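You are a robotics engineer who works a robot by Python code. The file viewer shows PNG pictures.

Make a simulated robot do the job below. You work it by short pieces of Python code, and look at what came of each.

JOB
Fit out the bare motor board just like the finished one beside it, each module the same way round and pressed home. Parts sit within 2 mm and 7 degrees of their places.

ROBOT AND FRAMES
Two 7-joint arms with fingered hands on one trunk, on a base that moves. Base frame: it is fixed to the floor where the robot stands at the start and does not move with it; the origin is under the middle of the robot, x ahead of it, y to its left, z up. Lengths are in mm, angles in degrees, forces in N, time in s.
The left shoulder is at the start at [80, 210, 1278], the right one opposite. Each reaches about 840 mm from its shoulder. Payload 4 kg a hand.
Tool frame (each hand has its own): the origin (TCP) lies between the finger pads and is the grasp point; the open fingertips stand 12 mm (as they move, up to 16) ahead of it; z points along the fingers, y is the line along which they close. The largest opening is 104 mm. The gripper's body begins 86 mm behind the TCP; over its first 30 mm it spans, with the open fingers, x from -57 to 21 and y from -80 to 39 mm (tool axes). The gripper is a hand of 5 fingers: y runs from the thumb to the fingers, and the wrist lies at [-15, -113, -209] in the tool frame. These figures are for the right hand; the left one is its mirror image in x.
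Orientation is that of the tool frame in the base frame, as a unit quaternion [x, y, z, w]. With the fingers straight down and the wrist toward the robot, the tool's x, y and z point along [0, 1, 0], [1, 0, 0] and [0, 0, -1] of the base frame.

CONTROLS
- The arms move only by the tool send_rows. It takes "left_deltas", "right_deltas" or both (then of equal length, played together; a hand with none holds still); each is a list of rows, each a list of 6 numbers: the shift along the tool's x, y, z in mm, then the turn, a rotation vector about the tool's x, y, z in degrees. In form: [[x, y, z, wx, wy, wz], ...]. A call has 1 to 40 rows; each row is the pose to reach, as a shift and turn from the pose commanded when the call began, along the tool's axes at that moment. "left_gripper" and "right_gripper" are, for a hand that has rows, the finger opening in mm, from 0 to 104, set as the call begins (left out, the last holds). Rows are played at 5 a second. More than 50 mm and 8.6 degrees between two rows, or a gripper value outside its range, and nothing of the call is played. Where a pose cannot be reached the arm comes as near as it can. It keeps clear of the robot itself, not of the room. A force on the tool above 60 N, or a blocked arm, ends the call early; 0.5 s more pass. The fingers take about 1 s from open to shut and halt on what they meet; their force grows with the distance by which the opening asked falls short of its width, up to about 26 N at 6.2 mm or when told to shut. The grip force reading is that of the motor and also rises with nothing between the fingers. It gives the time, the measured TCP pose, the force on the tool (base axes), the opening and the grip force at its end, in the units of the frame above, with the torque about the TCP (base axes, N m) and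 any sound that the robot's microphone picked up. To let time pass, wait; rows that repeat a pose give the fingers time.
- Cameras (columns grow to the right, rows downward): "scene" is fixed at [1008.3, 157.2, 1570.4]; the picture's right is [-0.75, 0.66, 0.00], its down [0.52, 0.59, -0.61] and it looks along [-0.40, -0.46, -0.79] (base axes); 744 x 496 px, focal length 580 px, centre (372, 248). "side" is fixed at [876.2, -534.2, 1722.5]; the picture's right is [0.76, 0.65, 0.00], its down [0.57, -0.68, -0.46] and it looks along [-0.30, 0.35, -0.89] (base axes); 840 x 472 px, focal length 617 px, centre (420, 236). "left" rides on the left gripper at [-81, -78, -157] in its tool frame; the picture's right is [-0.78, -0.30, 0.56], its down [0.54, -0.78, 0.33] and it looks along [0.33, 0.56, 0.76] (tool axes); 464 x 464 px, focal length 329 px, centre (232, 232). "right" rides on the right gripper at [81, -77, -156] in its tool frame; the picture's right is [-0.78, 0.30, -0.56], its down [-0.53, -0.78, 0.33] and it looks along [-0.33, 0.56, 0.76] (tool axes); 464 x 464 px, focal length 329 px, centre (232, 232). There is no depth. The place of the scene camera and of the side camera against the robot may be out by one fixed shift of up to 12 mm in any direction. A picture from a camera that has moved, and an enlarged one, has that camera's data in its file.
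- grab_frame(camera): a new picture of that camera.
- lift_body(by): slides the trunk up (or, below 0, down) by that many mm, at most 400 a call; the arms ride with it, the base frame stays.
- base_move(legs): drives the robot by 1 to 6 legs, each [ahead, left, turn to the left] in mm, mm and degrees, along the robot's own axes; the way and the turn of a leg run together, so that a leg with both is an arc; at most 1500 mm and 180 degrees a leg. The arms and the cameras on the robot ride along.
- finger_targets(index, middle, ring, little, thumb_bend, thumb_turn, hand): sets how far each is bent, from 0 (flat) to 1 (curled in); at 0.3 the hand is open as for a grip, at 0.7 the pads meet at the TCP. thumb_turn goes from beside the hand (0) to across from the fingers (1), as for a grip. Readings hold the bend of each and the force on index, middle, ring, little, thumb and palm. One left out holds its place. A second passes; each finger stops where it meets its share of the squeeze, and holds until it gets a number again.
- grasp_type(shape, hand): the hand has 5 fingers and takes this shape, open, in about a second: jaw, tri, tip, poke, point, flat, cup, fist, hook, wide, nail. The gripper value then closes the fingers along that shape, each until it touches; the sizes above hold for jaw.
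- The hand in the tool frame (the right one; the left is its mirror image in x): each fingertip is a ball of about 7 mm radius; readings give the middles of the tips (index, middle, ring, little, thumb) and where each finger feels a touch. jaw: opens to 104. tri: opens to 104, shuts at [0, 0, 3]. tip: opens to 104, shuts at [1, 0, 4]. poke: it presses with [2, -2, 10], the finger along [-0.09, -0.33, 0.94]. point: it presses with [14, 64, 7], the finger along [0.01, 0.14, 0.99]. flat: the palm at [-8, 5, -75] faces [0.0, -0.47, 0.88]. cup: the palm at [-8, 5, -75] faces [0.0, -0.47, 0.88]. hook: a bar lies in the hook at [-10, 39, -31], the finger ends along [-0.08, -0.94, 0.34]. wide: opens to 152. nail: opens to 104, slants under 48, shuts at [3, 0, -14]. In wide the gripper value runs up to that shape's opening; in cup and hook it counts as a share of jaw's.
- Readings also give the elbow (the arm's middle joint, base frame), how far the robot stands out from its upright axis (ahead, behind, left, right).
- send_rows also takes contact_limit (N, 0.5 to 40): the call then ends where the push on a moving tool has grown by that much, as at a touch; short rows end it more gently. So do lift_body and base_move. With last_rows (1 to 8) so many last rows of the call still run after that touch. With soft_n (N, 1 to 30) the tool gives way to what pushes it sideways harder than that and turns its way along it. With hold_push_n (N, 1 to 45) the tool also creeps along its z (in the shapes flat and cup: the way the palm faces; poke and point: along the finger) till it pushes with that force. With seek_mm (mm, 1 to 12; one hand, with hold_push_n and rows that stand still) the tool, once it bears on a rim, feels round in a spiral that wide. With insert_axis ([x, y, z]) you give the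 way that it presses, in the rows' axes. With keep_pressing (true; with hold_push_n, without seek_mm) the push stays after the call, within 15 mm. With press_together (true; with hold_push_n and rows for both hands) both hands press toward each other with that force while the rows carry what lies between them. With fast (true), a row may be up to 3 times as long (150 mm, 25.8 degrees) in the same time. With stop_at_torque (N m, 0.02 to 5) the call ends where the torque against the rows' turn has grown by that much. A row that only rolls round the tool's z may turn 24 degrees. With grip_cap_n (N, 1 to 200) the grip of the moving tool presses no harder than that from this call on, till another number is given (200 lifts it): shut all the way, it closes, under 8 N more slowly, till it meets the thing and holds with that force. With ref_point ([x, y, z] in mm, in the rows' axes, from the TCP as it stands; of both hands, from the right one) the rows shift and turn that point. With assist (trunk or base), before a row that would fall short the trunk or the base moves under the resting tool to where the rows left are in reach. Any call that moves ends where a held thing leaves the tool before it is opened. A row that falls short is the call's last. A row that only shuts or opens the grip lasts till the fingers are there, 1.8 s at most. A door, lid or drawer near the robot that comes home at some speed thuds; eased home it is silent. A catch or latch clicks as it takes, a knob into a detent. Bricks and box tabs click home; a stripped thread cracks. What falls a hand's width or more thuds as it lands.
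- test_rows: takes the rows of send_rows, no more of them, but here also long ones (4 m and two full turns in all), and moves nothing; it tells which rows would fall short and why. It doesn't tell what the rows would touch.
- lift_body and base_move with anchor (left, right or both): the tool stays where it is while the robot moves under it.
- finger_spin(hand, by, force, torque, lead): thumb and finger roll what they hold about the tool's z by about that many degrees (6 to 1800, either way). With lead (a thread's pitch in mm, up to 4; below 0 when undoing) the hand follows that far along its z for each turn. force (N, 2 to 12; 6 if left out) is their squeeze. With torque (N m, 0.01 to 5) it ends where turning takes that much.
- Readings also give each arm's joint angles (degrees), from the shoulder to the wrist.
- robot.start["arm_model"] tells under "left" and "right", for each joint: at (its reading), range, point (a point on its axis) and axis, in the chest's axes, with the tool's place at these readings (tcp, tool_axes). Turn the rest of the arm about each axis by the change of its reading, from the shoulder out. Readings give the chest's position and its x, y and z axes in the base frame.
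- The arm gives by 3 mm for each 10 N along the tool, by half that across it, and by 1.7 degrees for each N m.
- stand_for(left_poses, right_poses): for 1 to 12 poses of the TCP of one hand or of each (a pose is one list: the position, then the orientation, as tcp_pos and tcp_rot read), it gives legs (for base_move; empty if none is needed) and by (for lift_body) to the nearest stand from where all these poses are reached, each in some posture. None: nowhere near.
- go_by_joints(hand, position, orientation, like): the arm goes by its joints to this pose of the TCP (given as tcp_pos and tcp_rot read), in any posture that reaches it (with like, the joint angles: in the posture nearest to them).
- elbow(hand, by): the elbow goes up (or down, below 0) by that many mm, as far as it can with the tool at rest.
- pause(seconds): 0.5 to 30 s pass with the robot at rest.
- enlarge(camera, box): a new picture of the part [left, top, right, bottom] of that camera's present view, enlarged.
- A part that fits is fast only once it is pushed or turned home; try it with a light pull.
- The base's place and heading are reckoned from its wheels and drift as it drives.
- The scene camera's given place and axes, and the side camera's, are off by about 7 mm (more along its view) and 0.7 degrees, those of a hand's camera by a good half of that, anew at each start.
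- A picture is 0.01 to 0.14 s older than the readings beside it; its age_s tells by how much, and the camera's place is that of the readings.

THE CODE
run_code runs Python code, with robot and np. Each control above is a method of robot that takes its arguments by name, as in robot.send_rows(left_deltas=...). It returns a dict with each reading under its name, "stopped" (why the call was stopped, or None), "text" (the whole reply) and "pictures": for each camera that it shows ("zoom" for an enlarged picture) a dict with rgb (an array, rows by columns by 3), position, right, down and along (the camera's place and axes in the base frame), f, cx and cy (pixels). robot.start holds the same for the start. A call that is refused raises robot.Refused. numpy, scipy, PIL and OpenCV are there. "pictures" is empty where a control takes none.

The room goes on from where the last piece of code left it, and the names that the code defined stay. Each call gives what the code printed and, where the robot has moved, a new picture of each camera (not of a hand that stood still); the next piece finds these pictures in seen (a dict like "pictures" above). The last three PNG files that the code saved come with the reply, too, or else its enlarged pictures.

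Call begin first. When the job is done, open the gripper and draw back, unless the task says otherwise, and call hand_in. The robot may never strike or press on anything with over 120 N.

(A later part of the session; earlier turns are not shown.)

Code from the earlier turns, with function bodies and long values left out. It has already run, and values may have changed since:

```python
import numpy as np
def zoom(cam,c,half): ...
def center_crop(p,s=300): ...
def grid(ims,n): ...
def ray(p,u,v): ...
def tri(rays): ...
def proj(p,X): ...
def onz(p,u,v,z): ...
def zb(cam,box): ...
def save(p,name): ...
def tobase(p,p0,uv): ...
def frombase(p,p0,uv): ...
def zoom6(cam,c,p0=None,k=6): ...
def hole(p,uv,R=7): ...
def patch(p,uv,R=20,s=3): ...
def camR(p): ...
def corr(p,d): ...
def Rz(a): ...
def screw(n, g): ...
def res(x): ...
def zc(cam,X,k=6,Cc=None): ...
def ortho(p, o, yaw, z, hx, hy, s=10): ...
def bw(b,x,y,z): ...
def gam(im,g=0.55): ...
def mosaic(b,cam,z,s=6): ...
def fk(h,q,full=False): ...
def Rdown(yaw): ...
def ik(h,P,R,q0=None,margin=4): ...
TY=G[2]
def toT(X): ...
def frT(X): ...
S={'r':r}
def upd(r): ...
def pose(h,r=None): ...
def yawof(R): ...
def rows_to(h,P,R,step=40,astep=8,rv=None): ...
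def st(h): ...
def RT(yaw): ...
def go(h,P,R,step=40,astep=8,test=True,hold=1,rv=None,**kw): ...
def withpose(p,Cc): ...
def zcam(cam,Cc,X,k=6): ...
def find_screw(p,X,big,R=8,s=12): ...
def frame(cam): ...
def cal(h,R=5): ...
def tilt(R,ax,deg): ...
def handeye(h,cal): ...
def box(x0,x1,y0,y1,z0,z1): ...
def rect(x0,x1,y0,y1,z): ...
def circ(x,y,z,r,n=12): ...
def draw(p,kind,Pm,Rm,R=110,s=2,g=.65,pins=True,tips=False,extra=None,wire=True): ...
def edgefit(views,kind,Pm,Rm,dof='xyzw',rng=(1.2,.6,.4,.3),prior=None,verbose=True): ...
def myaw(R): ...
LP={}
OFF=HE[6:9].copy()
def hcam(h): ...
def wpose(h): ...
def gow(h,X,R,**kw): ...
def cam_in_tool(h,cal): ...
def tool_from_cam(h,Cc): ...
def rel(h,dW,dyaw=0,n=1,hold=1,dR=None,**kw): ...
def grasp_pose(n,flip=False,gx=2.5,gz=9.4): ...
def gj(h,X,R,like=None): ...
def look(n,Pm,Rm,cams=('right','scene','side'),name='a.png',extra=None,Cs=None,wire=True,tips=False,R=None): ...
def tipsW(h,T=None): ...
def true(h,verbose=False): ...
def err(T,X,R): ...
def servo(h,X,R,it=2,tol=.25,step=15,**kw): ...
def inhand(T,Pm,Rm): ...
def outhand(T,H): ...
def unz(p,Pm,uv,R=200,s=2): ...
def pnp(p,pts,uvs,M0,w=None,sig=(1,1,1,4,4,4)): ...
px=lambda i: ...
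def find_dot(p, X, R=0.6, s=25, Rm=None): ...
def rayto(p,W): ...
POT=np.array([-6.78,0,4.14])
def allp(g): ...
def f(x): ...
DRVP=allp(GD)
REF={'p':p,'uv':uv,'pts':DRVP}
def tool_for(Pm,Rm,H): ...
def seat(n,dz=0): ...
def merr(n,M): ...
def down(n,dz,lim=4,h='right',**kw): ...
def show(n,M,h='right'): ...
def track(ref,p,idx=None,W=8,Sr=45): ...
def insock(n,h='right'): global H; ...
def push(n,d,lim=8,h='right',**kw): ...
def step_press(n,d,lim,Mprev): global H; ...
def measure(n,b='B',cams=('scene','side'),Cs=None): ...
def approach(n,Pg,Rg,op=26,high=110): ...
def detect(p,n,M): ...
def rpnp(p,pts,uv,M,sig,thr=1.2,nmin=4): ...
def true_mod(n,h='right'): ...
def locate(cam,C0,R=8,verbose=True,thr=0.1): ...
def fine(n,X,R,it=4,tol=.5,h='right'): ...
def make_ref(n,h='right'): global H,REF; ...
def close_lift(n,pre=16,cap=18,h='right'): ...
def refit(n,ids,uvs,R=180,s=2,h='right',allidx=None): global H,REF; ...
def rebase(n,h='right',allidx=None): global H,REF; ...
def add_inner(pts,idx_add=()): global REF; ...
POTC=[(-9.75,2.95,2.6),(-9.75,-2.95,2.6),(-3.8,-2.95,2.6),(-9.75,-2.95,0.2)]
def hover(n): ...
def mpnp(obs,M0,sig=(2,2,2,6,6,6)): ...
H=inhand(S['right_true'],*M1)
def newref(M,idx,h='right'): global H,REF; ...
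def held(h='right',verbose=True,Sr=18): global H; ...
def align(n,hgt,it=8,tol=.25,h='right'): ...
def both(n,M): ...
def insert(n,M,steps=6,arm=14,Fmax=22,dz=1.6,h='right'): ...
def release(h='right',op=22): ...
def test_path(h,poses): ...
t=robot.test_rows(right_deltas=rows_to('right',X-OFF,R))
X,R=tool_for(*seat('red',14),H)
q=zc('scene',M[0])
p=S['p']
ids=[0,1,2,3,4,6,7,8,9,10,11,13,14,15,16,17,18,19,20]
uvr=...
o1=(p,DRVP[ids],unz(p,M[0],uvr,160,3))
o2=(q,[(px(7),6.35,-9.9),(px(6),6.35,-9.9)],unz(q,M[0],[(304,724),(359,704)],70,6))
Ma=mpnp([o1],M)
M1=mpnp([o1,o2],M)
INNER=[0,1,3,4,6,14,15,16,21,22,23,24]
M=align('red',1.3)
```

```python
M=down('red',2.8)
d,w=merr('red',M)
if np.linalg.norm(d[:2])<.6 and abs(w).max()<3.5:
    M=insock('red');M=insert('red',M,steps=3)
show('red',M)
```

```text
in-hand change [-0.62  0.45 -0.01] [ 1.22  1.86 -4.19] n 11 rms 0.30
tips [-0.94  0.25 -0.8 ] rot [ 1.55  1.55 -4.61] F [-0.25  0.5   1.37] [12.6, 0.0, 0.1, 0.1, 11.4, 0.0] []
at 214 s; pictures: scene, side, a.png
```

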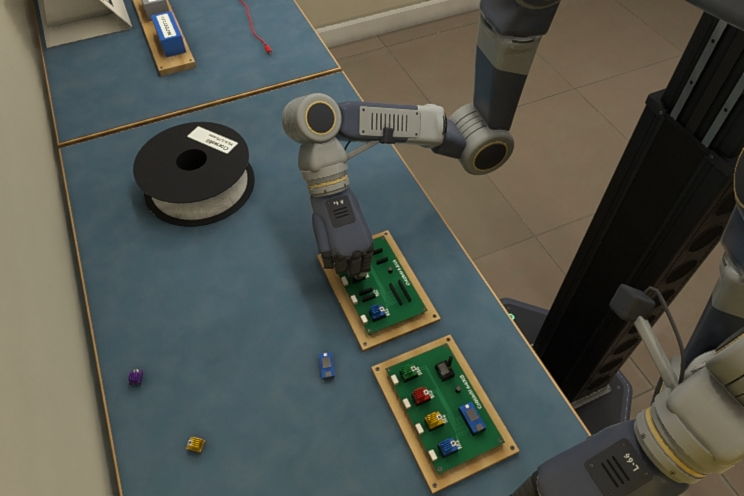

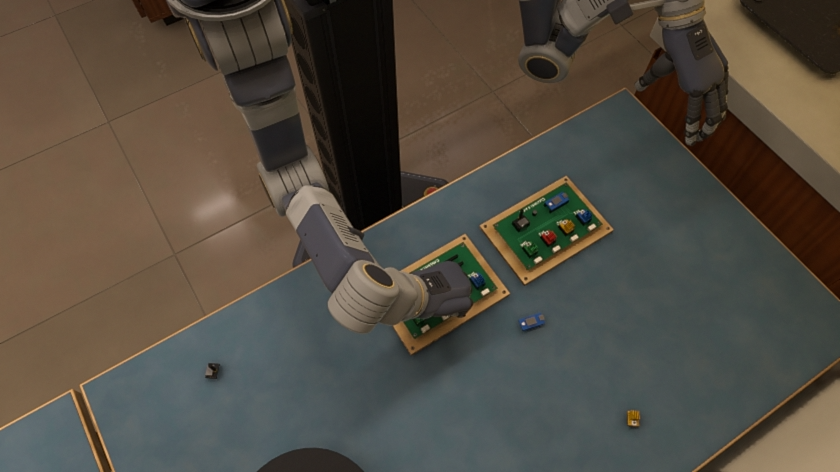

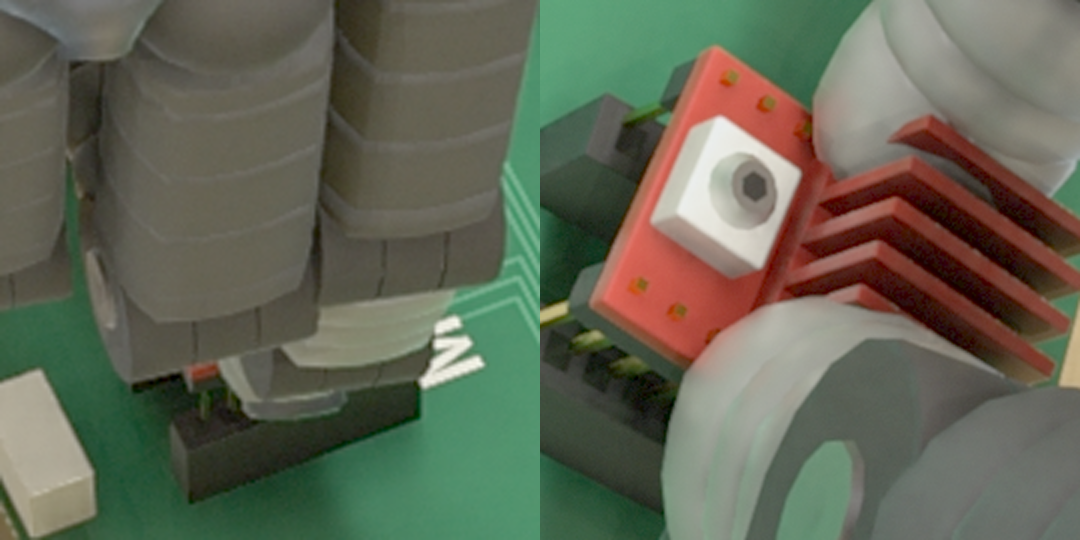

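```python
def enter(n,tries=4,h='right',hgt=1.1):
    for k in range(tries):
        M=align(n,hgt,tol=.3);d,w=merr(n,M)
        if not S['ok']: return M,False
        if np.linalg.norm(d[:2])>.45 or abs(w).max()>1.8: continue
        M=down(n,d[2]+1.3);d,w=merr(n,M)
        if np.linalg.norm(d[:2])<.55 and abs(w[2])<2.2 and abs(w).max()<3.5 and S['ok']: return M,True
        rel(h,[0,0,2.6],n=2,hold=3)
    return M,False
rel('right',[0,0,2.6],n=2,hold=3)
M,ok=enter('red');print(ok)
if ok: M=insock('red');M=insert('red',M,steps=3)
show('red',M)
```

```text
tips [0.8  0.39 1.62] rot [ 0.12 -0.15 -0.79] | H [ 2.83 -0.82  8.68] [ 2.08  0.09 -1.58]
  tips [-0.21  0.03  0.92] rot [ 0.7  -0.59  0.47] | H [ 2.71 -0.71  8.68] [ 1.49 -0.39 -1.85]
  tips [-0.03 -0.41  1.48] rot [-0.7   0.71  0.11] | H [ 2.76 -0.84  8.69] [ 2.17 -0.02 -1.99]
  tips [-0.35  0.01  0.99] rot [ 0.35 -0.08  0.11] | H [ 2.72 -0.79  8.69] [ 1.81 -0.06 -1.94]
  tips [-0.35  0.02  1.  ] rot [0.47 0.04 0.22] | H [ 2.74 -0.78  8.69] [ 1.69  0.07 -2.05]
  tips [-0.19  0.11  0.72] rot [1.09 1.15 0.09] | H [ 2.83 -0.61  8.7 ] [ 1.1   1.18 -1.91]
  tips [-0.02 -0.09  1.24] rot [ 1.76 -1.63 -2.26] | H [ 3.25 -0.59  8.71] [-0.62 -0.48  0.44]
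  tips [ 0.21 -0.1   1.43] rot [-1.21  0.23  1.15] | H [ 3.12 -1.01  8.72] [ 0.24 -0.23 -0.97]
  tips [ 0.05 -0.13  0.95] rot [-1.06 -0.26  0.95] | H [ 2.93 -1.36  8.71] [ 1.61 -0.64 -1.77]
  in-hand change [0.09 0.19 0.01] [0.65 0.66 0.32] n 12 rms 0.14
tips [ 0.1   0.02 -0.43] rot [-0.39  0.38  1.28] F [ 0.18 -0.37  2.07] [11.7, 0.0, 0.1, 0.0, 12.2, 0.0] []
True
tips [ 0.13  0.02 -0.47] rot [-0.46  0.33  1.2 ] rms 0.17 tool [ 3.08  1.13 18.32] H [ 2.82 -1.16  8.75] F [ 0.18 -0.37  2.07] []
tips [ 0.02  0.02 -1.41] rot [-0.5  -0.1   1.41] rms 0.15 tool [ 2.7   1.03 17.27] H [ 2.64 -1.05  8.63] F [ 0.55 -0.47  4.35] []
tips [ 0.05  0.01 -1.57] rot [-0.56  1.75  1.57] rms 0.22 tool [ 3.23  1.08 16.78] H [ 2.82 -1.1   8.31] F [ 0.64 -0.44  6.07] []
tips [ 0.03 -0.04 -1.99] rot [-1.73  3.05  1.34] rms 0.36 tool [ 3.54  1.48 16.11] H [ 2.91 -1.33  8.07] F [ 0.88 -1.71  7.17] []
at 231 s; pictures: scene, side, a.png
```

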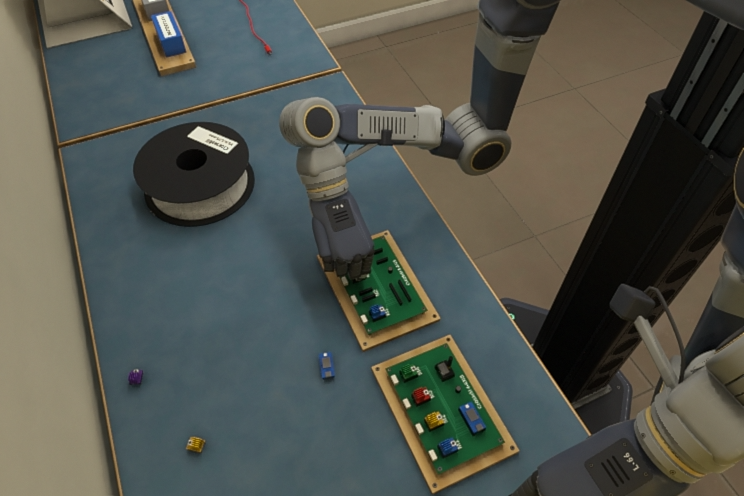

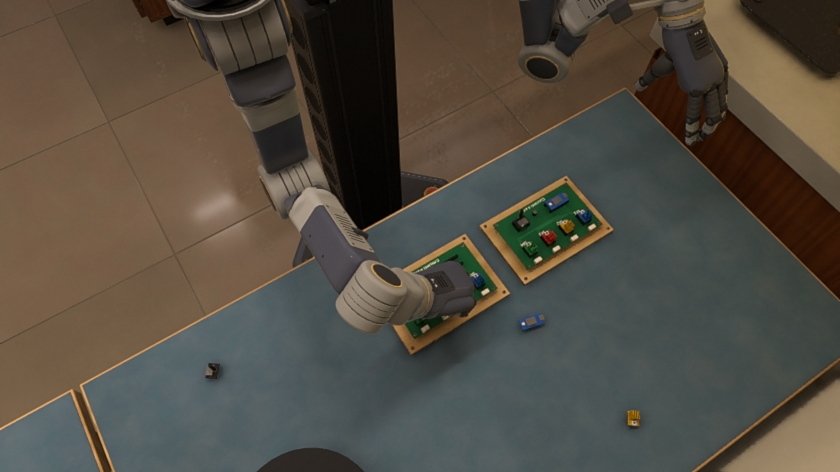

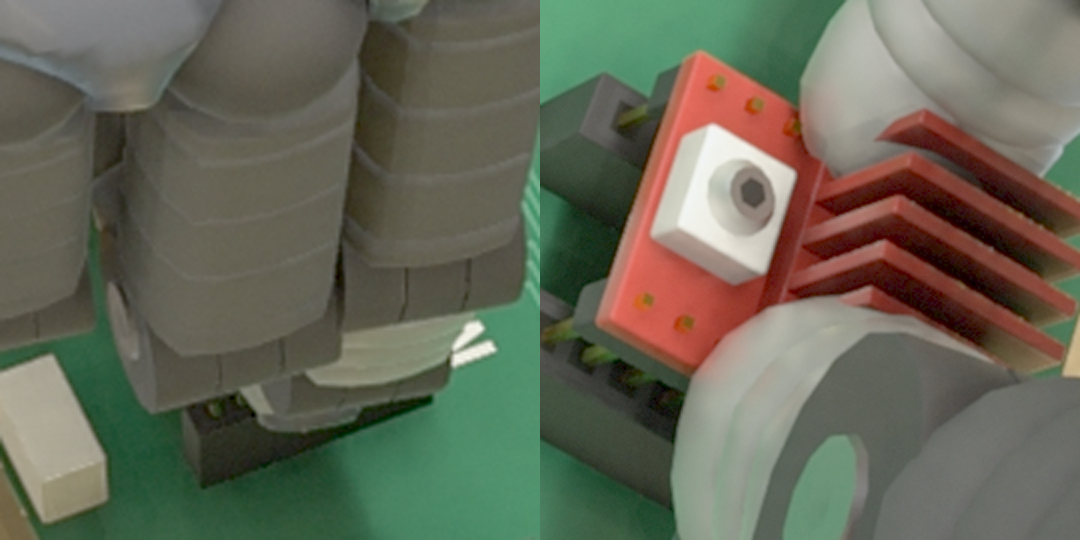

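```python
M=insert('red',M,steps=9);show('red',M);print(S['r']['right_finger forces'],S['r']['right_touch'])
```

```text
tips [ 0.05  0.08 -3.06] rot [-1.12  0.83  1.36] rms 0.29 tool [ 2.78  1.35 15.05] H [ 2.55 -1.2   8.07] F [ 1.15 -1.12  9.19] []
tips [-0.01  0.04 -3.58] rot [-0.84  2.47  1.38] rms 0.47 tool [ 3.13  1.24 14.09] H [ 2.67 -1.17  7.63] F [ 1.4  -0.74 11.22] []
tips [-0.06  0.1  -6.44] rot [-0.53  0.22  0.88] rms 0.42 tool [ 2.37  1.07 11.57] H [ 2.35 -1.    7.96] F [ 2.09 -0.99 10.48] []
tips [-0.09  0.12 -6.67] rot [-0.15  0.66  0.63] rms 0.38 tool [ 2.24  0.9  11.12] H [ 2.19 -0.88  7.73] F [ 3.11 -0.51 12.73] []
tips [-0.09  0.16 -6.79] rot [-0.21  0.87  0.62] rms 0.54 tool [ 2.3   1.08 10.83] H [ 2.23 -1.    7.56] F [ 2.71 -1.25 15.03] []
tips [-0.11  0.14 -6.83] rot [-0.15  0.99  0.43] rms 1.12 tool [ 2.66  1.18 10.26] H [ 2.58 -1.14  7.03] F [ 1.34 -1.29 19.45] []
[17.3, 0.1, 0.0, 0.0, 17.8, 0.0] [[0.9, 5.6, 3.7], None, None, None, [1.3, -7.7, 4.5]]
at 238 s; pictures: scene, right, side, a.png
```

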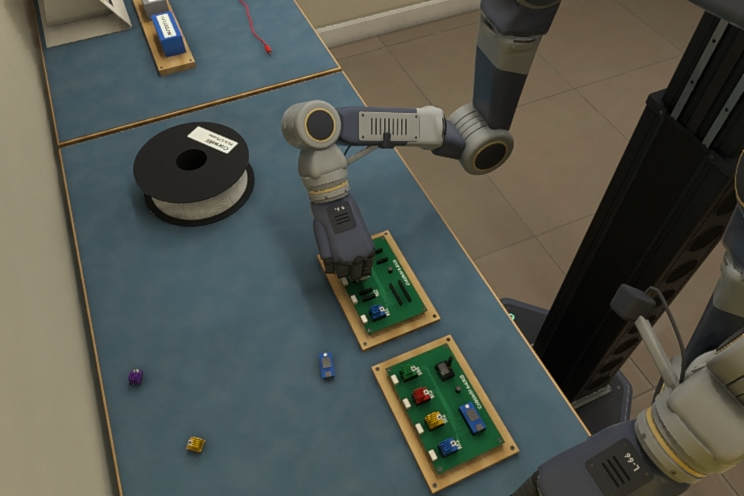

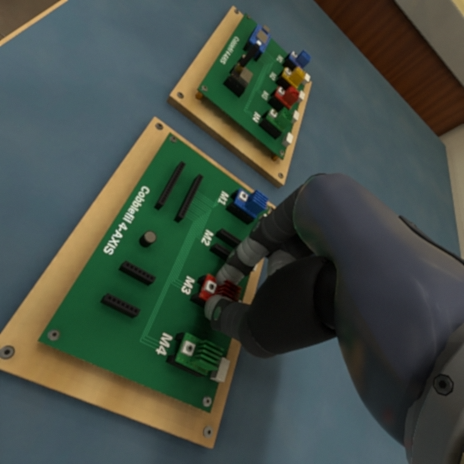

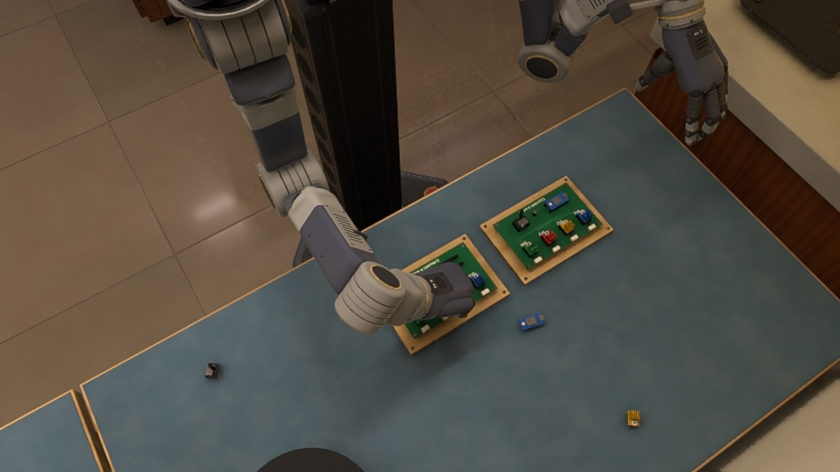

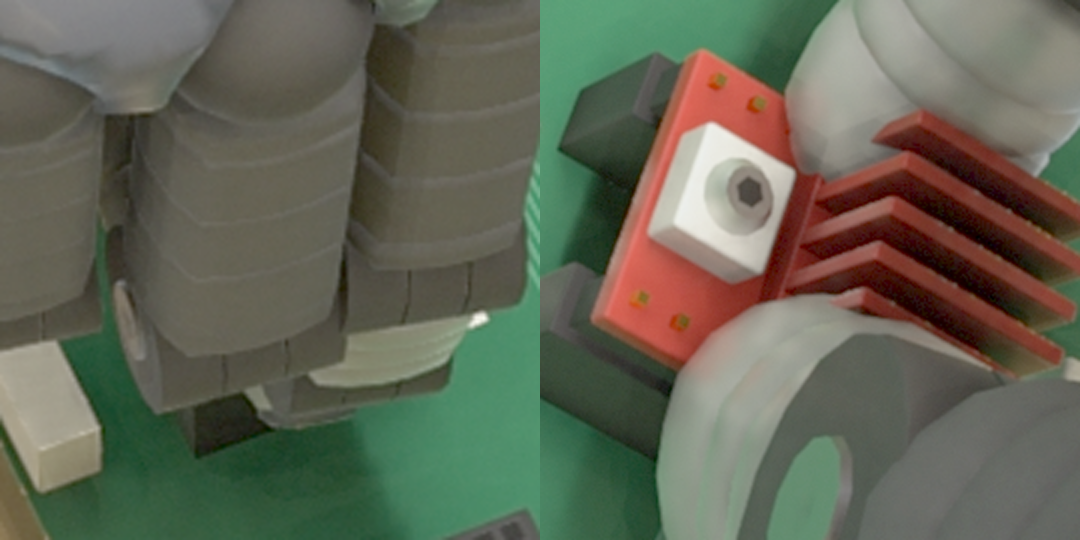

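```python
release(op=18)
gow('right',frT([850,20,900]),RT(60))
Pg,Rg=grasp_pose('yellow',flip=True,gx=3.0);print(toT(Pg),yawof(Rg)-TY)
y0=yawof(pose('right')[1])-TY;y1=yawof(Rg)-TY
t=test_path('right',[(Pg+[0,0,80],y1-y0),(Pg,y1-y0),(Pg-[0,0,3],y1-y0)])
st('right');st('left')
```

```text
F [3.66, -0.34, 10.3]
F [2.48, -0.63, 4.17]
F [2.05, -0.6, 2.23]
open 20.0 [0.74, -0.07, 0.6] [0.0, 0.1, 0.0, 0.0, 0.0, 0.0]
[1019.93  109.98  796.2 ] 52.73692771833453
every row is in reach
right fingertips at the last pose, as now bent (base frame): [[1017.0, -188.0, 791.0], [1005.0, -206.0, 842.0], [1013.0, -222.0, 851.0], [1018.0, -231.0, 858.0], [991.0, -207.0, 792.0]]
right T [850.06  21.01 902.2 ] yaw 59.9 z [   0.55   -0.46 -100.  ] F [0.5, 0.5, 0.7] w 20.0 0.0 q [6.2, 31.7, -19.7, 90.9, 35.8, -91.3, -36.1] elb [ 567.38 -161.9   942.3 ] chest z 1208.3
left T [698.39 380.25 980.3 ] yaw 0.2 z [   0.    0. -100.] F [0.0, -0.8, 0.4] w 103.7 0.1 q [59.2, 19.3, -25.1, 134.5, 30.3, -115.2, -11.0] elb [461.11 357.82 916.9 ] chest z 1208.3
at 249 s; pictures: scene, right, side
```

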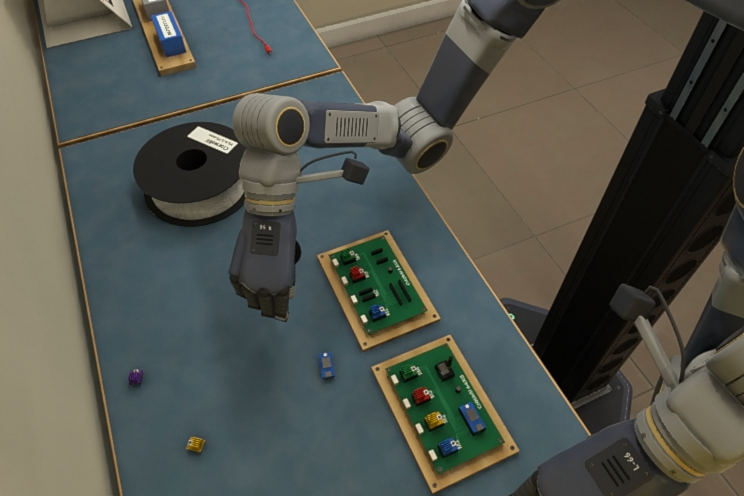

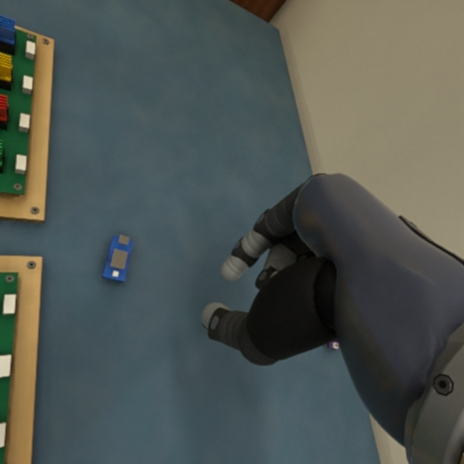

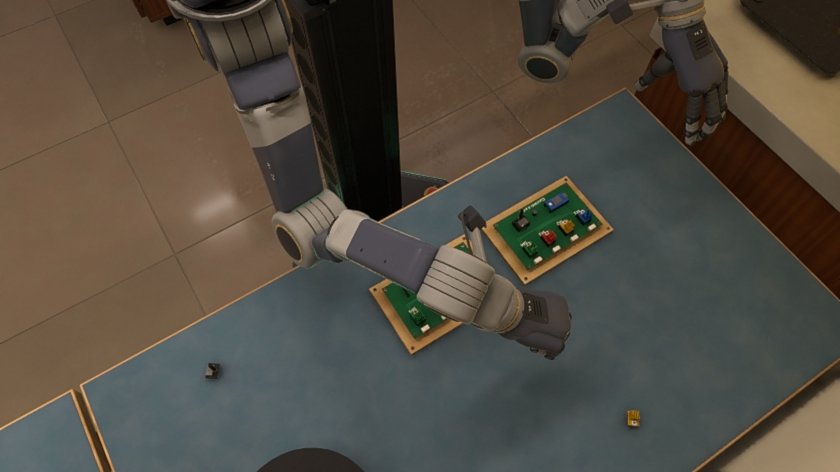

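```python
V=approach('yellow',Pg,Rg,high=80)
M,qs=measure('red')
save(np.hstack([draw(V['right'],'drv',*LP['yellow'],R=200,s=1,tips=True,extra=tipsW('right',S['right_true'])),draw(V['scene'],'drv',*LP['yellow'],R=100,s=2,extra=tipsW('right',S['right_true']))]),'a.png')
```

```text
right T [1015.76  108.06  826.4 ] yaw 52.8 z [  -0.09    0.63 -100.  ] F [0.3, 0.4, 0.1] w 28.0 0.1 q [-11.8, 60.5, -16.0, 25.2, 38.5, -55.2, -42.8] elb [ 674.58  -93.81 1041.3 ] chest z 1208.9
  (by readings)
  err T [ 3.15  0.4  -7.11] [-0.4   0.02 -0.03] screws 0
  (by readings)
  err T [ 0.64 -0.33 -0.75] [ 0.19 -0.3  -0.08] screws 0
B red: edges d [-0.12  0.02 -0.86] rot [-1.33  5.58  0.24] pot [-0.09 -0.01 -0.38] (0.00)
at 253 s; pictures: scene, right, side, a.png
```

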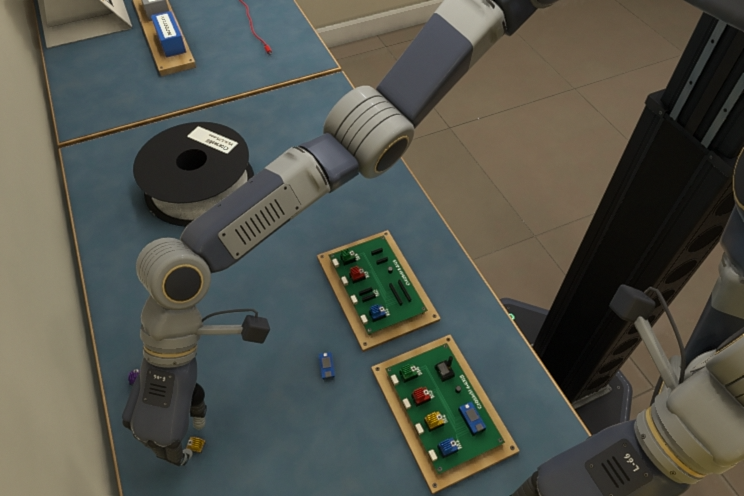

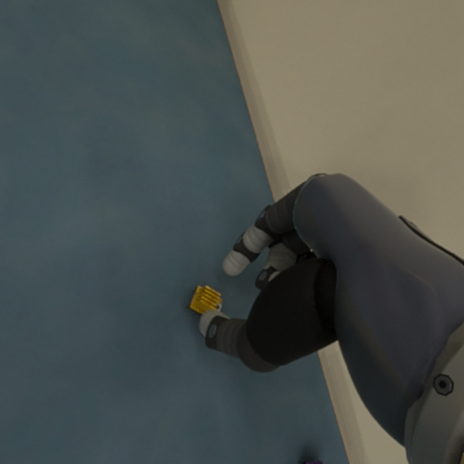

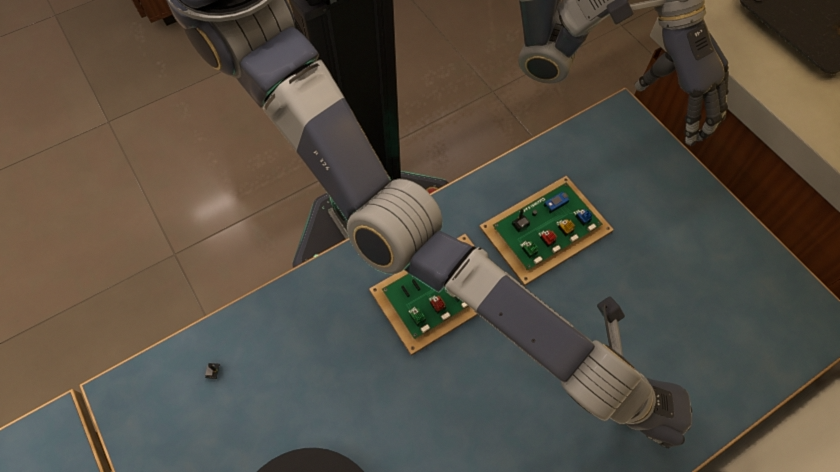

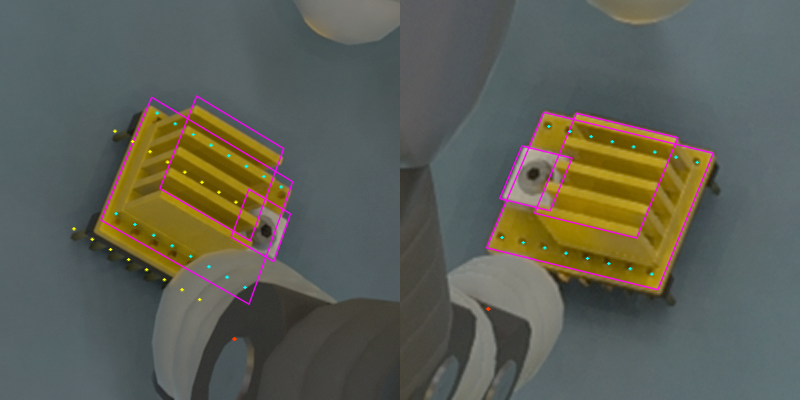

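```python
upd(robot.lift_body(by=-40,anchor='both'));st('right');st('left')
def true_hex(n,h='right'):
    T=true(h);M=LP[n];p=zcam(h,S[h+'_cam'],M[0]);X=M[0]+M[1]@POT;W,sc,_=find_screw(p,X,False,R=3)
    sh=(W-X) if sc>.2 else np.zeros(3);print('  hex shift',toT(sh),sc)
    T=(T[0]-sh,T[1]);Cc=dict(S[h+'_cam']);Cc['position']=Cc['position']-sh;S[h+'_cam']=Cc;S[h+'_true']=T;return T
for i in range(4):
    T=true_hex('yellow');d,w=err(T,Pg,Rg);print(toT(d),w)
    if i==3 or np.linalg.norm(d)<.7: break
    rel('right',d*(.7 if np.linalg.norm(d)<1.5 else 1),hold=3,n=int(np.ceil(np.linalg.norm(d)/5)),contact_limit=3)
V=look('yellow',*LP['yellow'],extra=tipsW('right',S['right_true']),Cs={'right':S['right_cam']},cams=('right','scene'));st('right')
```

```text
right T [1018.33  110.22  819.8 ] yaw 52.8 z [  -0.46   -0.32 -100.  ] F [0.2, 0.3, 0.3] w 28.0 0.1 q [-11.1, 62.5, -17.9, 28.4, 38.2, -59.6, -39.3] elb [ 680.52  -93.74 1016.4 ] chest z 1168.6
left T [697.46 381.53 980.5 ] yaw 0.2 z [   0.    0. -100.] F [-0.2, 0.1, 0.5] w 103.7 0.1 q [74.3, 37.6, -41.6, 134.5, 48.0, -115.5, 8.4] elb [459.31 448.29 922.5 ] chest z 1168.6
  (by readings)
  hex shift [-0.41 -0.73  0.  ] 0.7338979
[ -0.41  -0.68 -21.25] [ 0.08 -0.34 -0.05]
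  (by readings)
  hex shift [-1.3 -1.3  0. ] 0.949223
[ 0.39 -0.35  1.45] [ 0.12 -0.4  -0.02]
  (by readings)
  hex shift [ 1.48 -0.78  0.  ] 0.9806646
[ 0.65 -0.34 -1.25] [ 0.05 -0.44  0.05]
  (by readings)
  hex shift [ 1.51 -0.78  0.  ] 0.9644656
[ 0.69 -0.33 -1.24] [ 0.06 -0.45  0.05]
right T [1017.62  109.48  797.9 ] yaw 52.8 z [  -0.46   -0.32 -100.  ] F [-0.1, 0.8, -0.9] w 28.0 0.0 q [-11.7, 62.1, -17.3, 24.9, 38.9, -56.5, -41.7] elb [ 678.13  -91.76 1012.1 ] chest z 1168.6
at 258 s; pictures: scene, right, side, a.png
```

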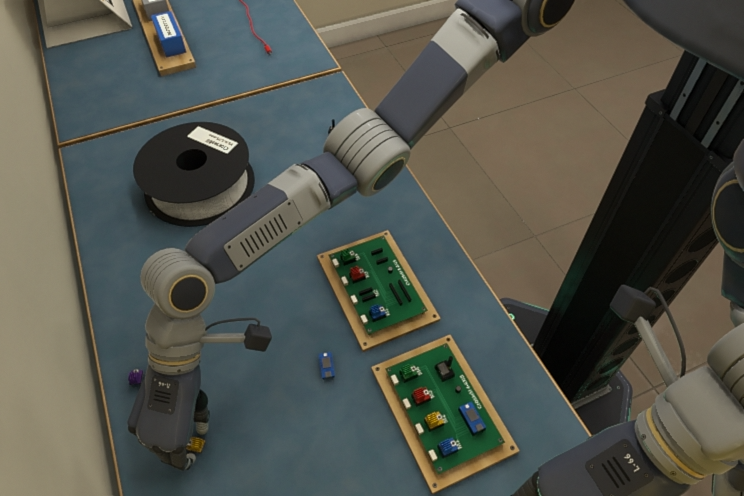

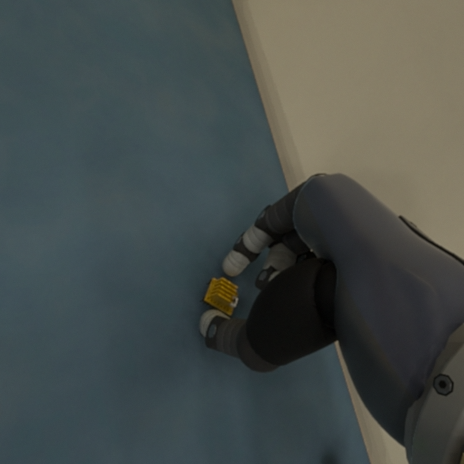

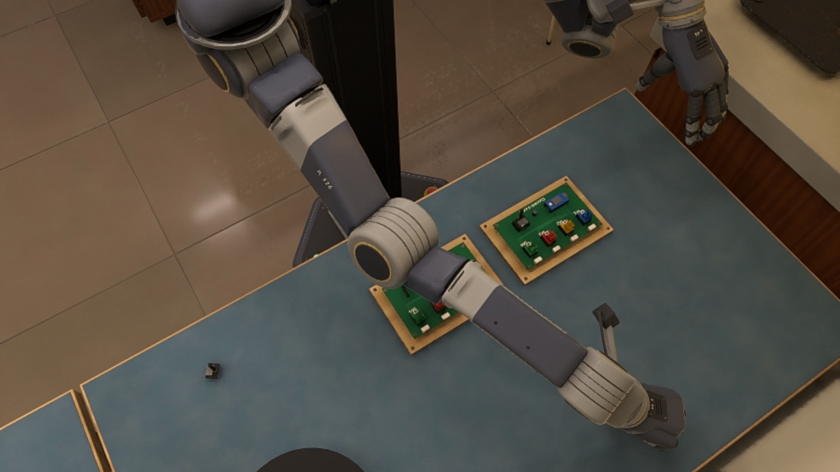

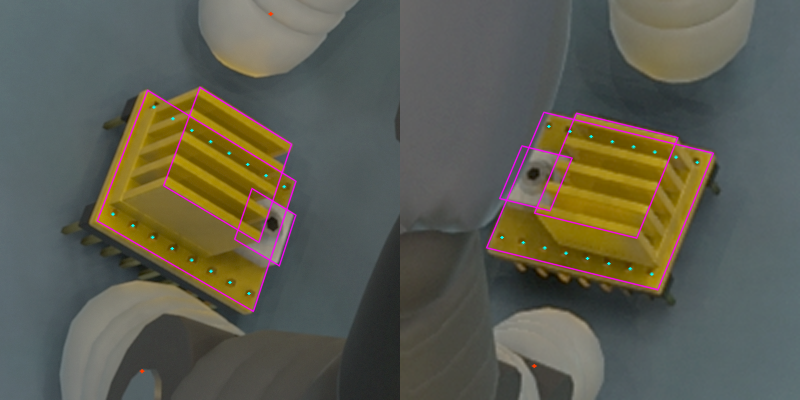

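```python
H=inhand(S['right_true'],*LP['yellow']);print(H[0])
rel('right',[0,0,0],hold=3,right_gripper=16)
r=rel('right',[0,0,0],hold=5,right_gripper=0,grip_cap_n=7);print(r['right_finger forces'],r.get('right_touch'))
r=rel('right',[0,0,0],hold=4,right_gripper=0,grip_cap_n=10);print(r['right_finger forces'],r.get('right_touch'))
rel('right',[0,0,16],n=4);rel('right',frT([-40,0,40]),n=3,hold=2)
upd(robot.lift_body(by=40));st('right');st('left')
gow('right',frT([860,-10,880]),RT(0));st('right')
gow('right',frT([835,-40,850]),RT(-75));st('right')
T=true('right');M=outhand(T,H);print(toT(M[0]),myaw(M[1])-TY,S['right_n'])
V=look('yellow',*M,Cs={'right':S['right_cam']},tips=True)
```

```text
[-3.18  0.23 10.62]
[6.7, 0.0, 0.1, 0.1, 6.2, 0.0] [[0.8, 4.5, 5.7], None, None, None, [0.6, -6.7, 3.0]]
[9.3, 0.0, 0.0, 0.1, 9.3, 0.1] [[0.8, 5.2, 4.8], None, None, None, [-0.2, -7.1, 3.1]]
right T [979.2  108.39 893.1 ] yaw 52.8 z [  -0.66   -0.29 -100.  ] F [0.8, 0.1, 0.3] w 5.4 10.2 q [-8.2, 54.8, -19.9, 50.4, 34.5, -70.8, -29.8] elb [ 661.07 -114.68 1020.2 ] chest z 1207.2
left T [ 696.89  379.67 1020.3 ] yaw 0.2 z [   0.    0. -100.] F [-0.9, -0.7, 0.6] w 103.7 0.1 q [74.3, 38.2, -41.6, 134.4, 48.5, -115.5, 9.0] elb [460.13 451.37 963.3 ] chest z 1207.2
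right T [858.29 -10.78 884.3 ] yaw 0.1 z [  0.92  -0.43 -99.99] F [1.1, -0.3, 0.3] w 5.4 10.1 q [-3.2, 22.0, -20.8, 100.6, -7.4, -86.8, 23.0] elb [ 522.34 -142.73  922.  ] chest z 1206.9
right T [834.25 -38.18 851.7 ] yaw -75.0 z [  -0.88    0.16 -100.  ] F [0.4, 0.5, 0.1] w 5.4 9.6 q [-25.9, 32.1, -5.4, 77.3, -36.3, -115.5, 91.0] elb [554.98 -78.09 941.9 ] chest z 1208.8
  (by readings)
[832.52 -38.48 837.89] 15.030716098444582 0
at 271 s; pictures: scene, right, left, side, a.png
```

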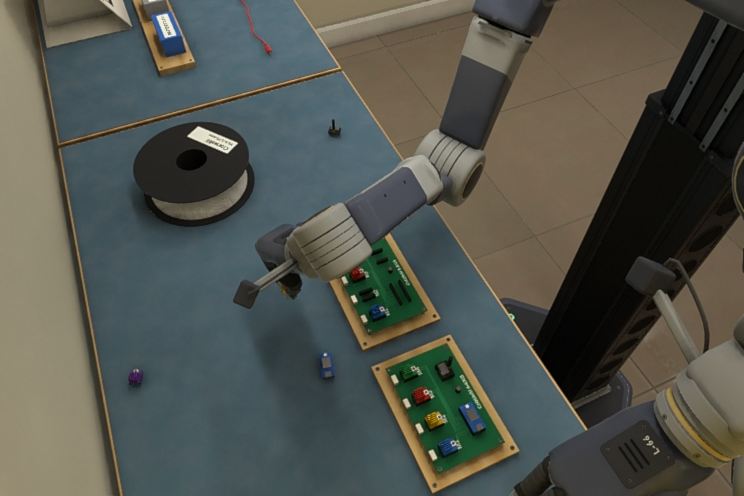

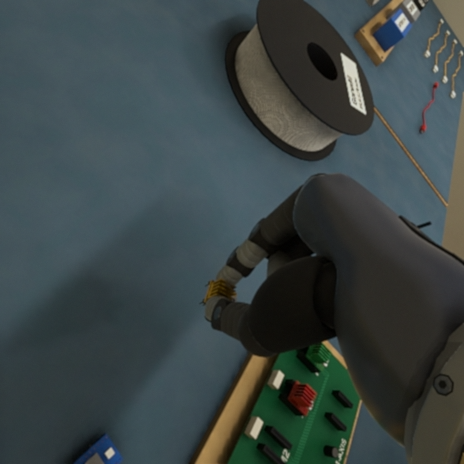

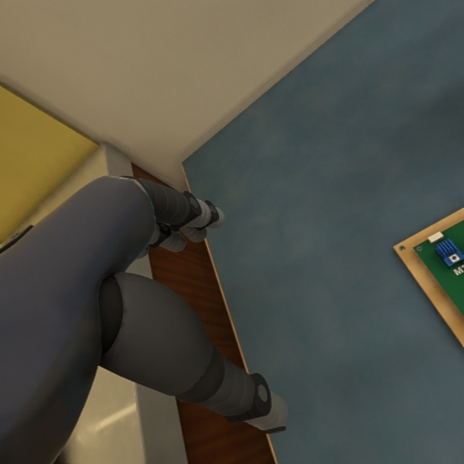

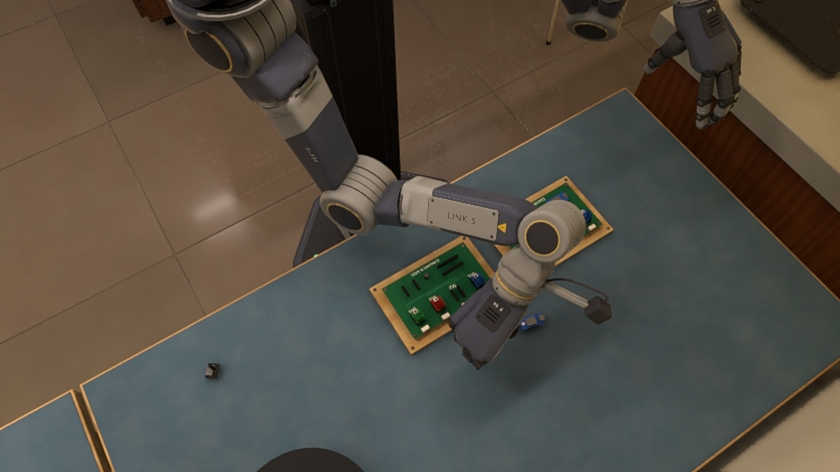

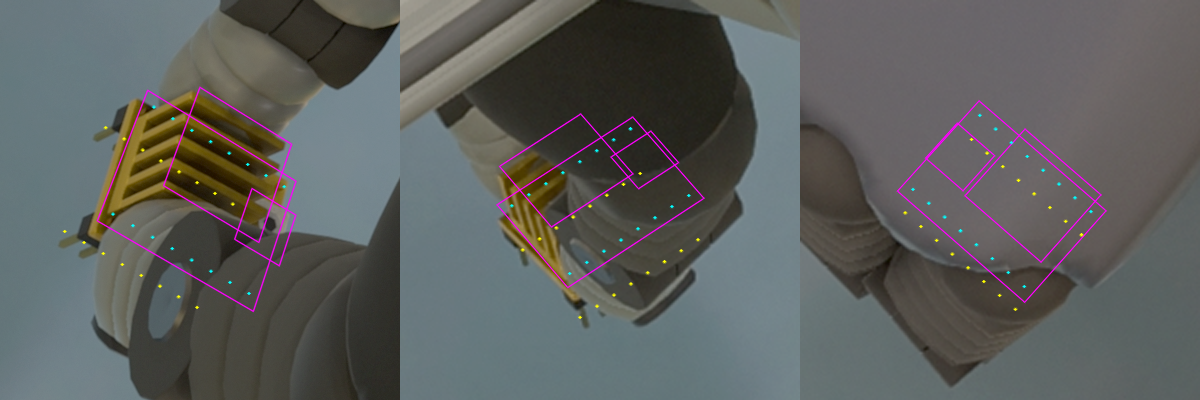

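```python
rel('right',[0,0,-44],n=4,hold=2)
rel('right',[0,0,-9],n=12,hold=2,contact_limit=2);st('right')
r=upd(robot.pause(seconds=.5));print(r['right_mean force'])
T=true('right');M=outhand(T,H);print(toT(M[0]))
if M[0][2]<789 and r['right_mean force'][2]>.6:
    rel('right',[0,0,0],hold=5,right_gripper=26)
    rel('right',[0,0,20],n=4);rel('right',[0,0,70],n=2)
    gow('right',frT([790,-200,930]),RT(0));st('right')
    M=(np.array([M[0][0],M[0][1],786.8]),Rz(myaw(M[1])))
    views=[zc(c,M[0]) for c in ['scene','side']]
    Y,e=tri([rayto(q,find_screw(q,M[0]+M[1]@POT,False,R=4)[0]) for q in views]);print(Y,e)
    M=(Y-M[1]@POT,M[1]);Mn=edgefit(views,'drv',*M);print(toT(Mn[0]),myaw(Mn[1])-TY)
    save(np.hstack([draw(p,'drv',*Mn,R=100,s=2,tips=True) for p in views]),'a.png')
```

```text
STOPPED: stopped in row 14 (right hand): the force on the tool changed by as much as was asked; the commanded pose now lies on the row's line, as far along as the tool got
right T [835.25 -39.02 798.8 ] yaw -74.9 z [  -0.88    0.16 -100.  ] F [-0.4, 0.1, 1.4] w 6.7 10.0 q [-26.3, 28.7, -4.7, 71.7, -34.9, -108.0, 96.3] elb [540.97 -85.91 936.2 ] chest z 1208.8
[0.45, -0.25, 0.59]
  (by readings)
[831.9  -38.85 785.26]
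at 277 s; pictures: scene, right, side, 2790_zoom.png, 2791_zoom.png, 2792_zoom.png
```

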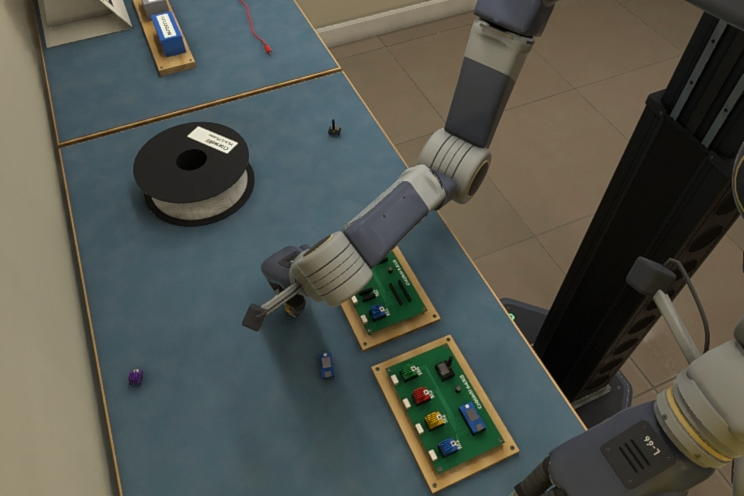

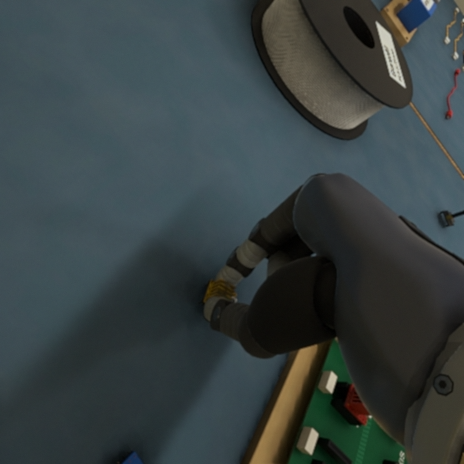

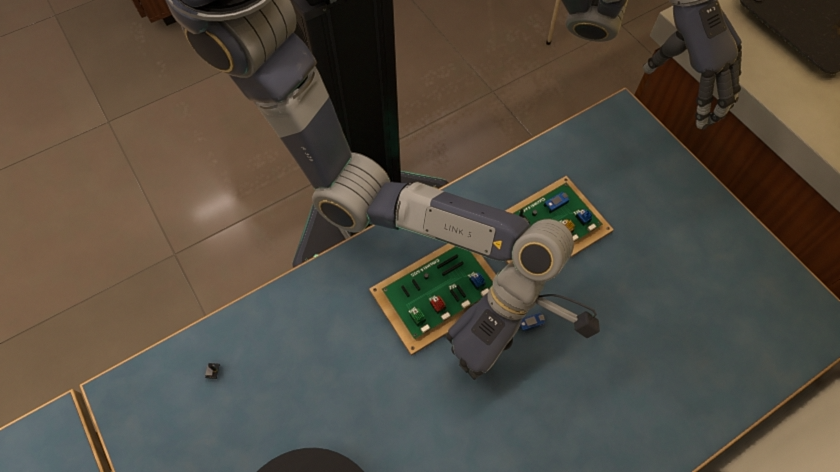

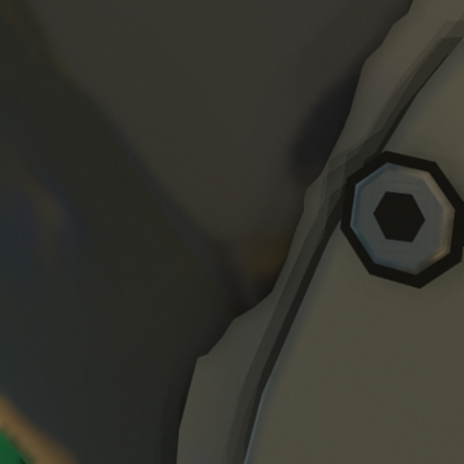

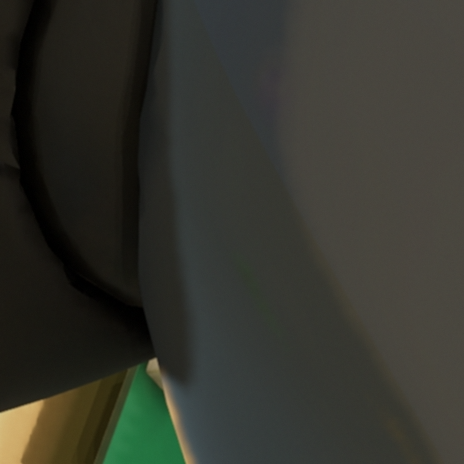

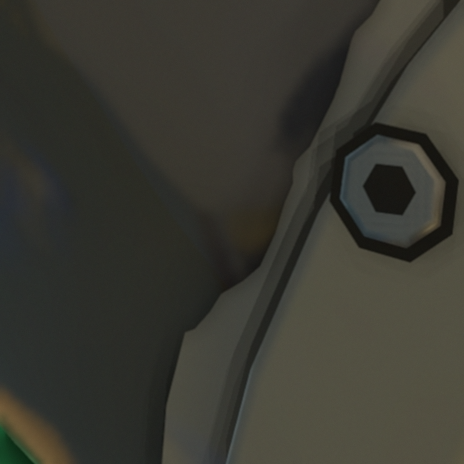

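```python
rel('right',[0,0,0],hold=5,right_gripper=26)
rel('right',[0,0,20],n=4);rel('right',[0,0,70],n=2)
gow('right',frT([720,-220,930]),RT(0));st('right')
M=(np.array([M[0][0],M[0][1],786.8]),Rz(myaw(M[1])))
views=[zc(c,M[0]) for c in ['scene','side']]
Y,e=tri([rayto(q,find_screw(q,M[0]+M[1]@POT,False,R=4)[0]) for q in views]);print(Y,e)
M=(Y-M[1]@POT,M[1]);Mn=edgefit(views,'drv',*M);print(toT(Mn[0]),myaw(Mn[1])-TY)
save(np.hstack([draw(p,'drv',*Mn,R=100,s=2,tips=True) for p in views]),'a.png')
```

```text
right T [ 717.17 -221.73  930.4 ] yaw -0.1 z [   0.12    0.16 -100.  ] F [0.0, 0.1, 0.9] w 25.5 0.0 q [-8.2, 7.2, 38.6, 131.1, 14.3, -103.8, -23.7] elb [ 443.98 -125.57  907.3 ] chest z 1208.8
[ 777.27 -283.56  791.  ] [np.float64(0.012803316043910934), np.float64(0.012803316044026927)]
inliers 314 of 460
[832.98 -37.49 786.91] 16.539621485282726
at 284 s; pictures: scene, right, side, a.png
```

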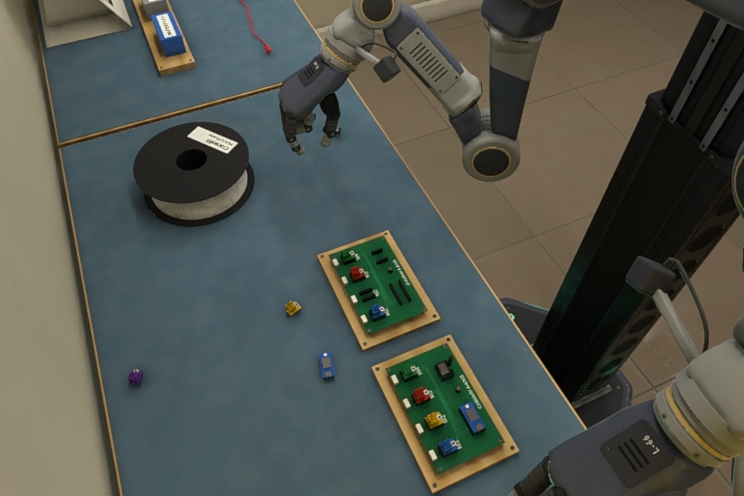

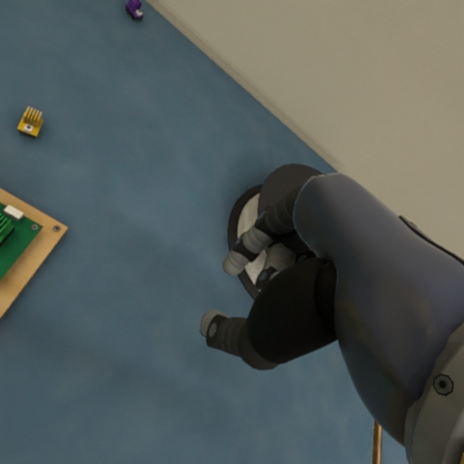

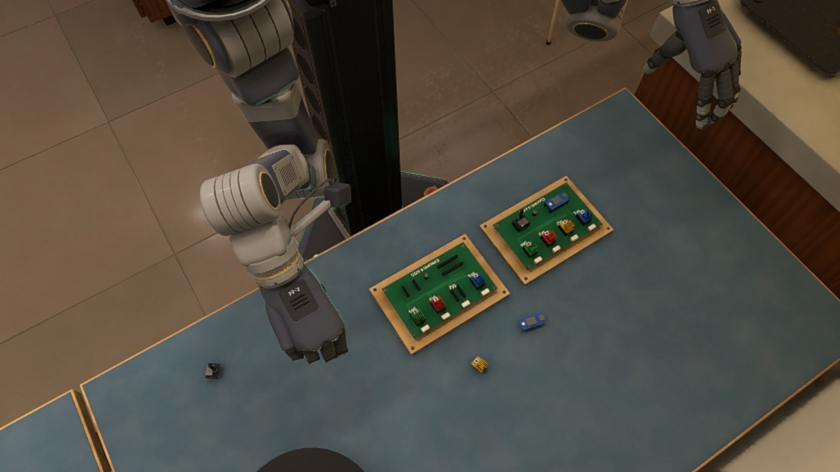

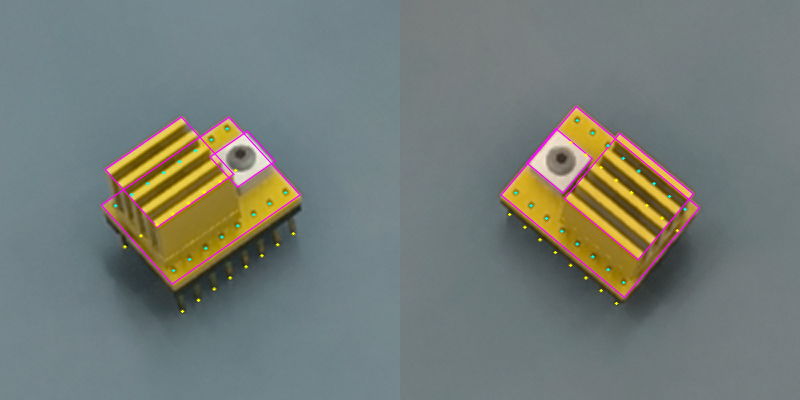

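```python
LP['yellow']=(np.array([Mn[0][0],Mn[0][1],786.8]),Mn[1])
Pg,Rg=grasp_pose('yellow',gx=1.8)
gow('right',Pg+[0,0,100],RT(55));st('right')
V=approach('yellow',Pg,Rg,high=70)
T=fine('yellow',Pg,Rg,it=3)
make_ref('yellow');S['Hz']=H[0][2]
d,w=err(T,Pg,Rg)
if np.linalg.norm(d)<1.3: M=close_lift('yellow',cap=13)
```

```text
right T [836.53 -35.06 898.5 ] yaw 55.1 z [   0.17   -0.23 -100.  ] F [0.6, -0.4, 0.2] w 25.5 0.1 q [-16.5, 27.3, 20.9, 96.9, 21.9, -101.1, -50.6] elb [542.22 -97.99 932.  ] chest z 1208.9
right T [835.92 -36.82 825.5 ] yaw 106.6 z [  -0.38   -0.12 -100.  ] F [0.0, 0.0, -0.8] w 25.5 0.0 q [-0.2, 36.7, 1.0, 64.6, 36.9, -109.4, -96.9] elb [ 588.33 -137.04  956.5 ] chest z 1209.1
  err T [-0.89 -0.13 -5.7 ] [ 0.08 -0.2  -0.13] screws 11
  err T [ 0.04  0.42 -0.26] [-0.14  0.42  0.37] screws 11
  err [  0.04   0.42 -20.26] [-0.14  0.42  0.37] 11
  err [-0.58  0.12 -0.52] [-0.12  0.41  0.36] 8
  err [-0.58  0.09 -0.63] [-0.13  0.41  0.36] 8
  err [ 0.75 -0.34 -0.07] [-0.13  0.4   0.36] 8
H [ 1.85 -0.55  9.46]
[4.5, 0.1, 0.0, 0.1, 4.5, 0.0] [[0.8, 4.6, 2.4], None, None, None, [0.8, -6.1, 1.2]]
[10.5, 0.0, 0.0, 0.1, 10.5, 0.0] [[1.6, 5.0, 3.0], None, None, None, [1.0, -5.9, 2.3]]
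[11.0, 0.0, 0.1, 0.0, 11.0, 0.0] [[2.1, 4.9, 2.3], None, None, None, [2.2, -5.8, 1.1]]
  in-hand change [-1.61 -0.65 -0.01] [-1.88 -0.09  0.63] n 8 rms 0.32
  in-hand change [-0.02 -0.01  0.  ] [0.   0.09 0.05] n 8 rms 0.31
H [ 3.6  -0.73  9.45] [ 1.81  0.95 -1.05]
at 300 s; pictures: scene, right, side, a.png
```

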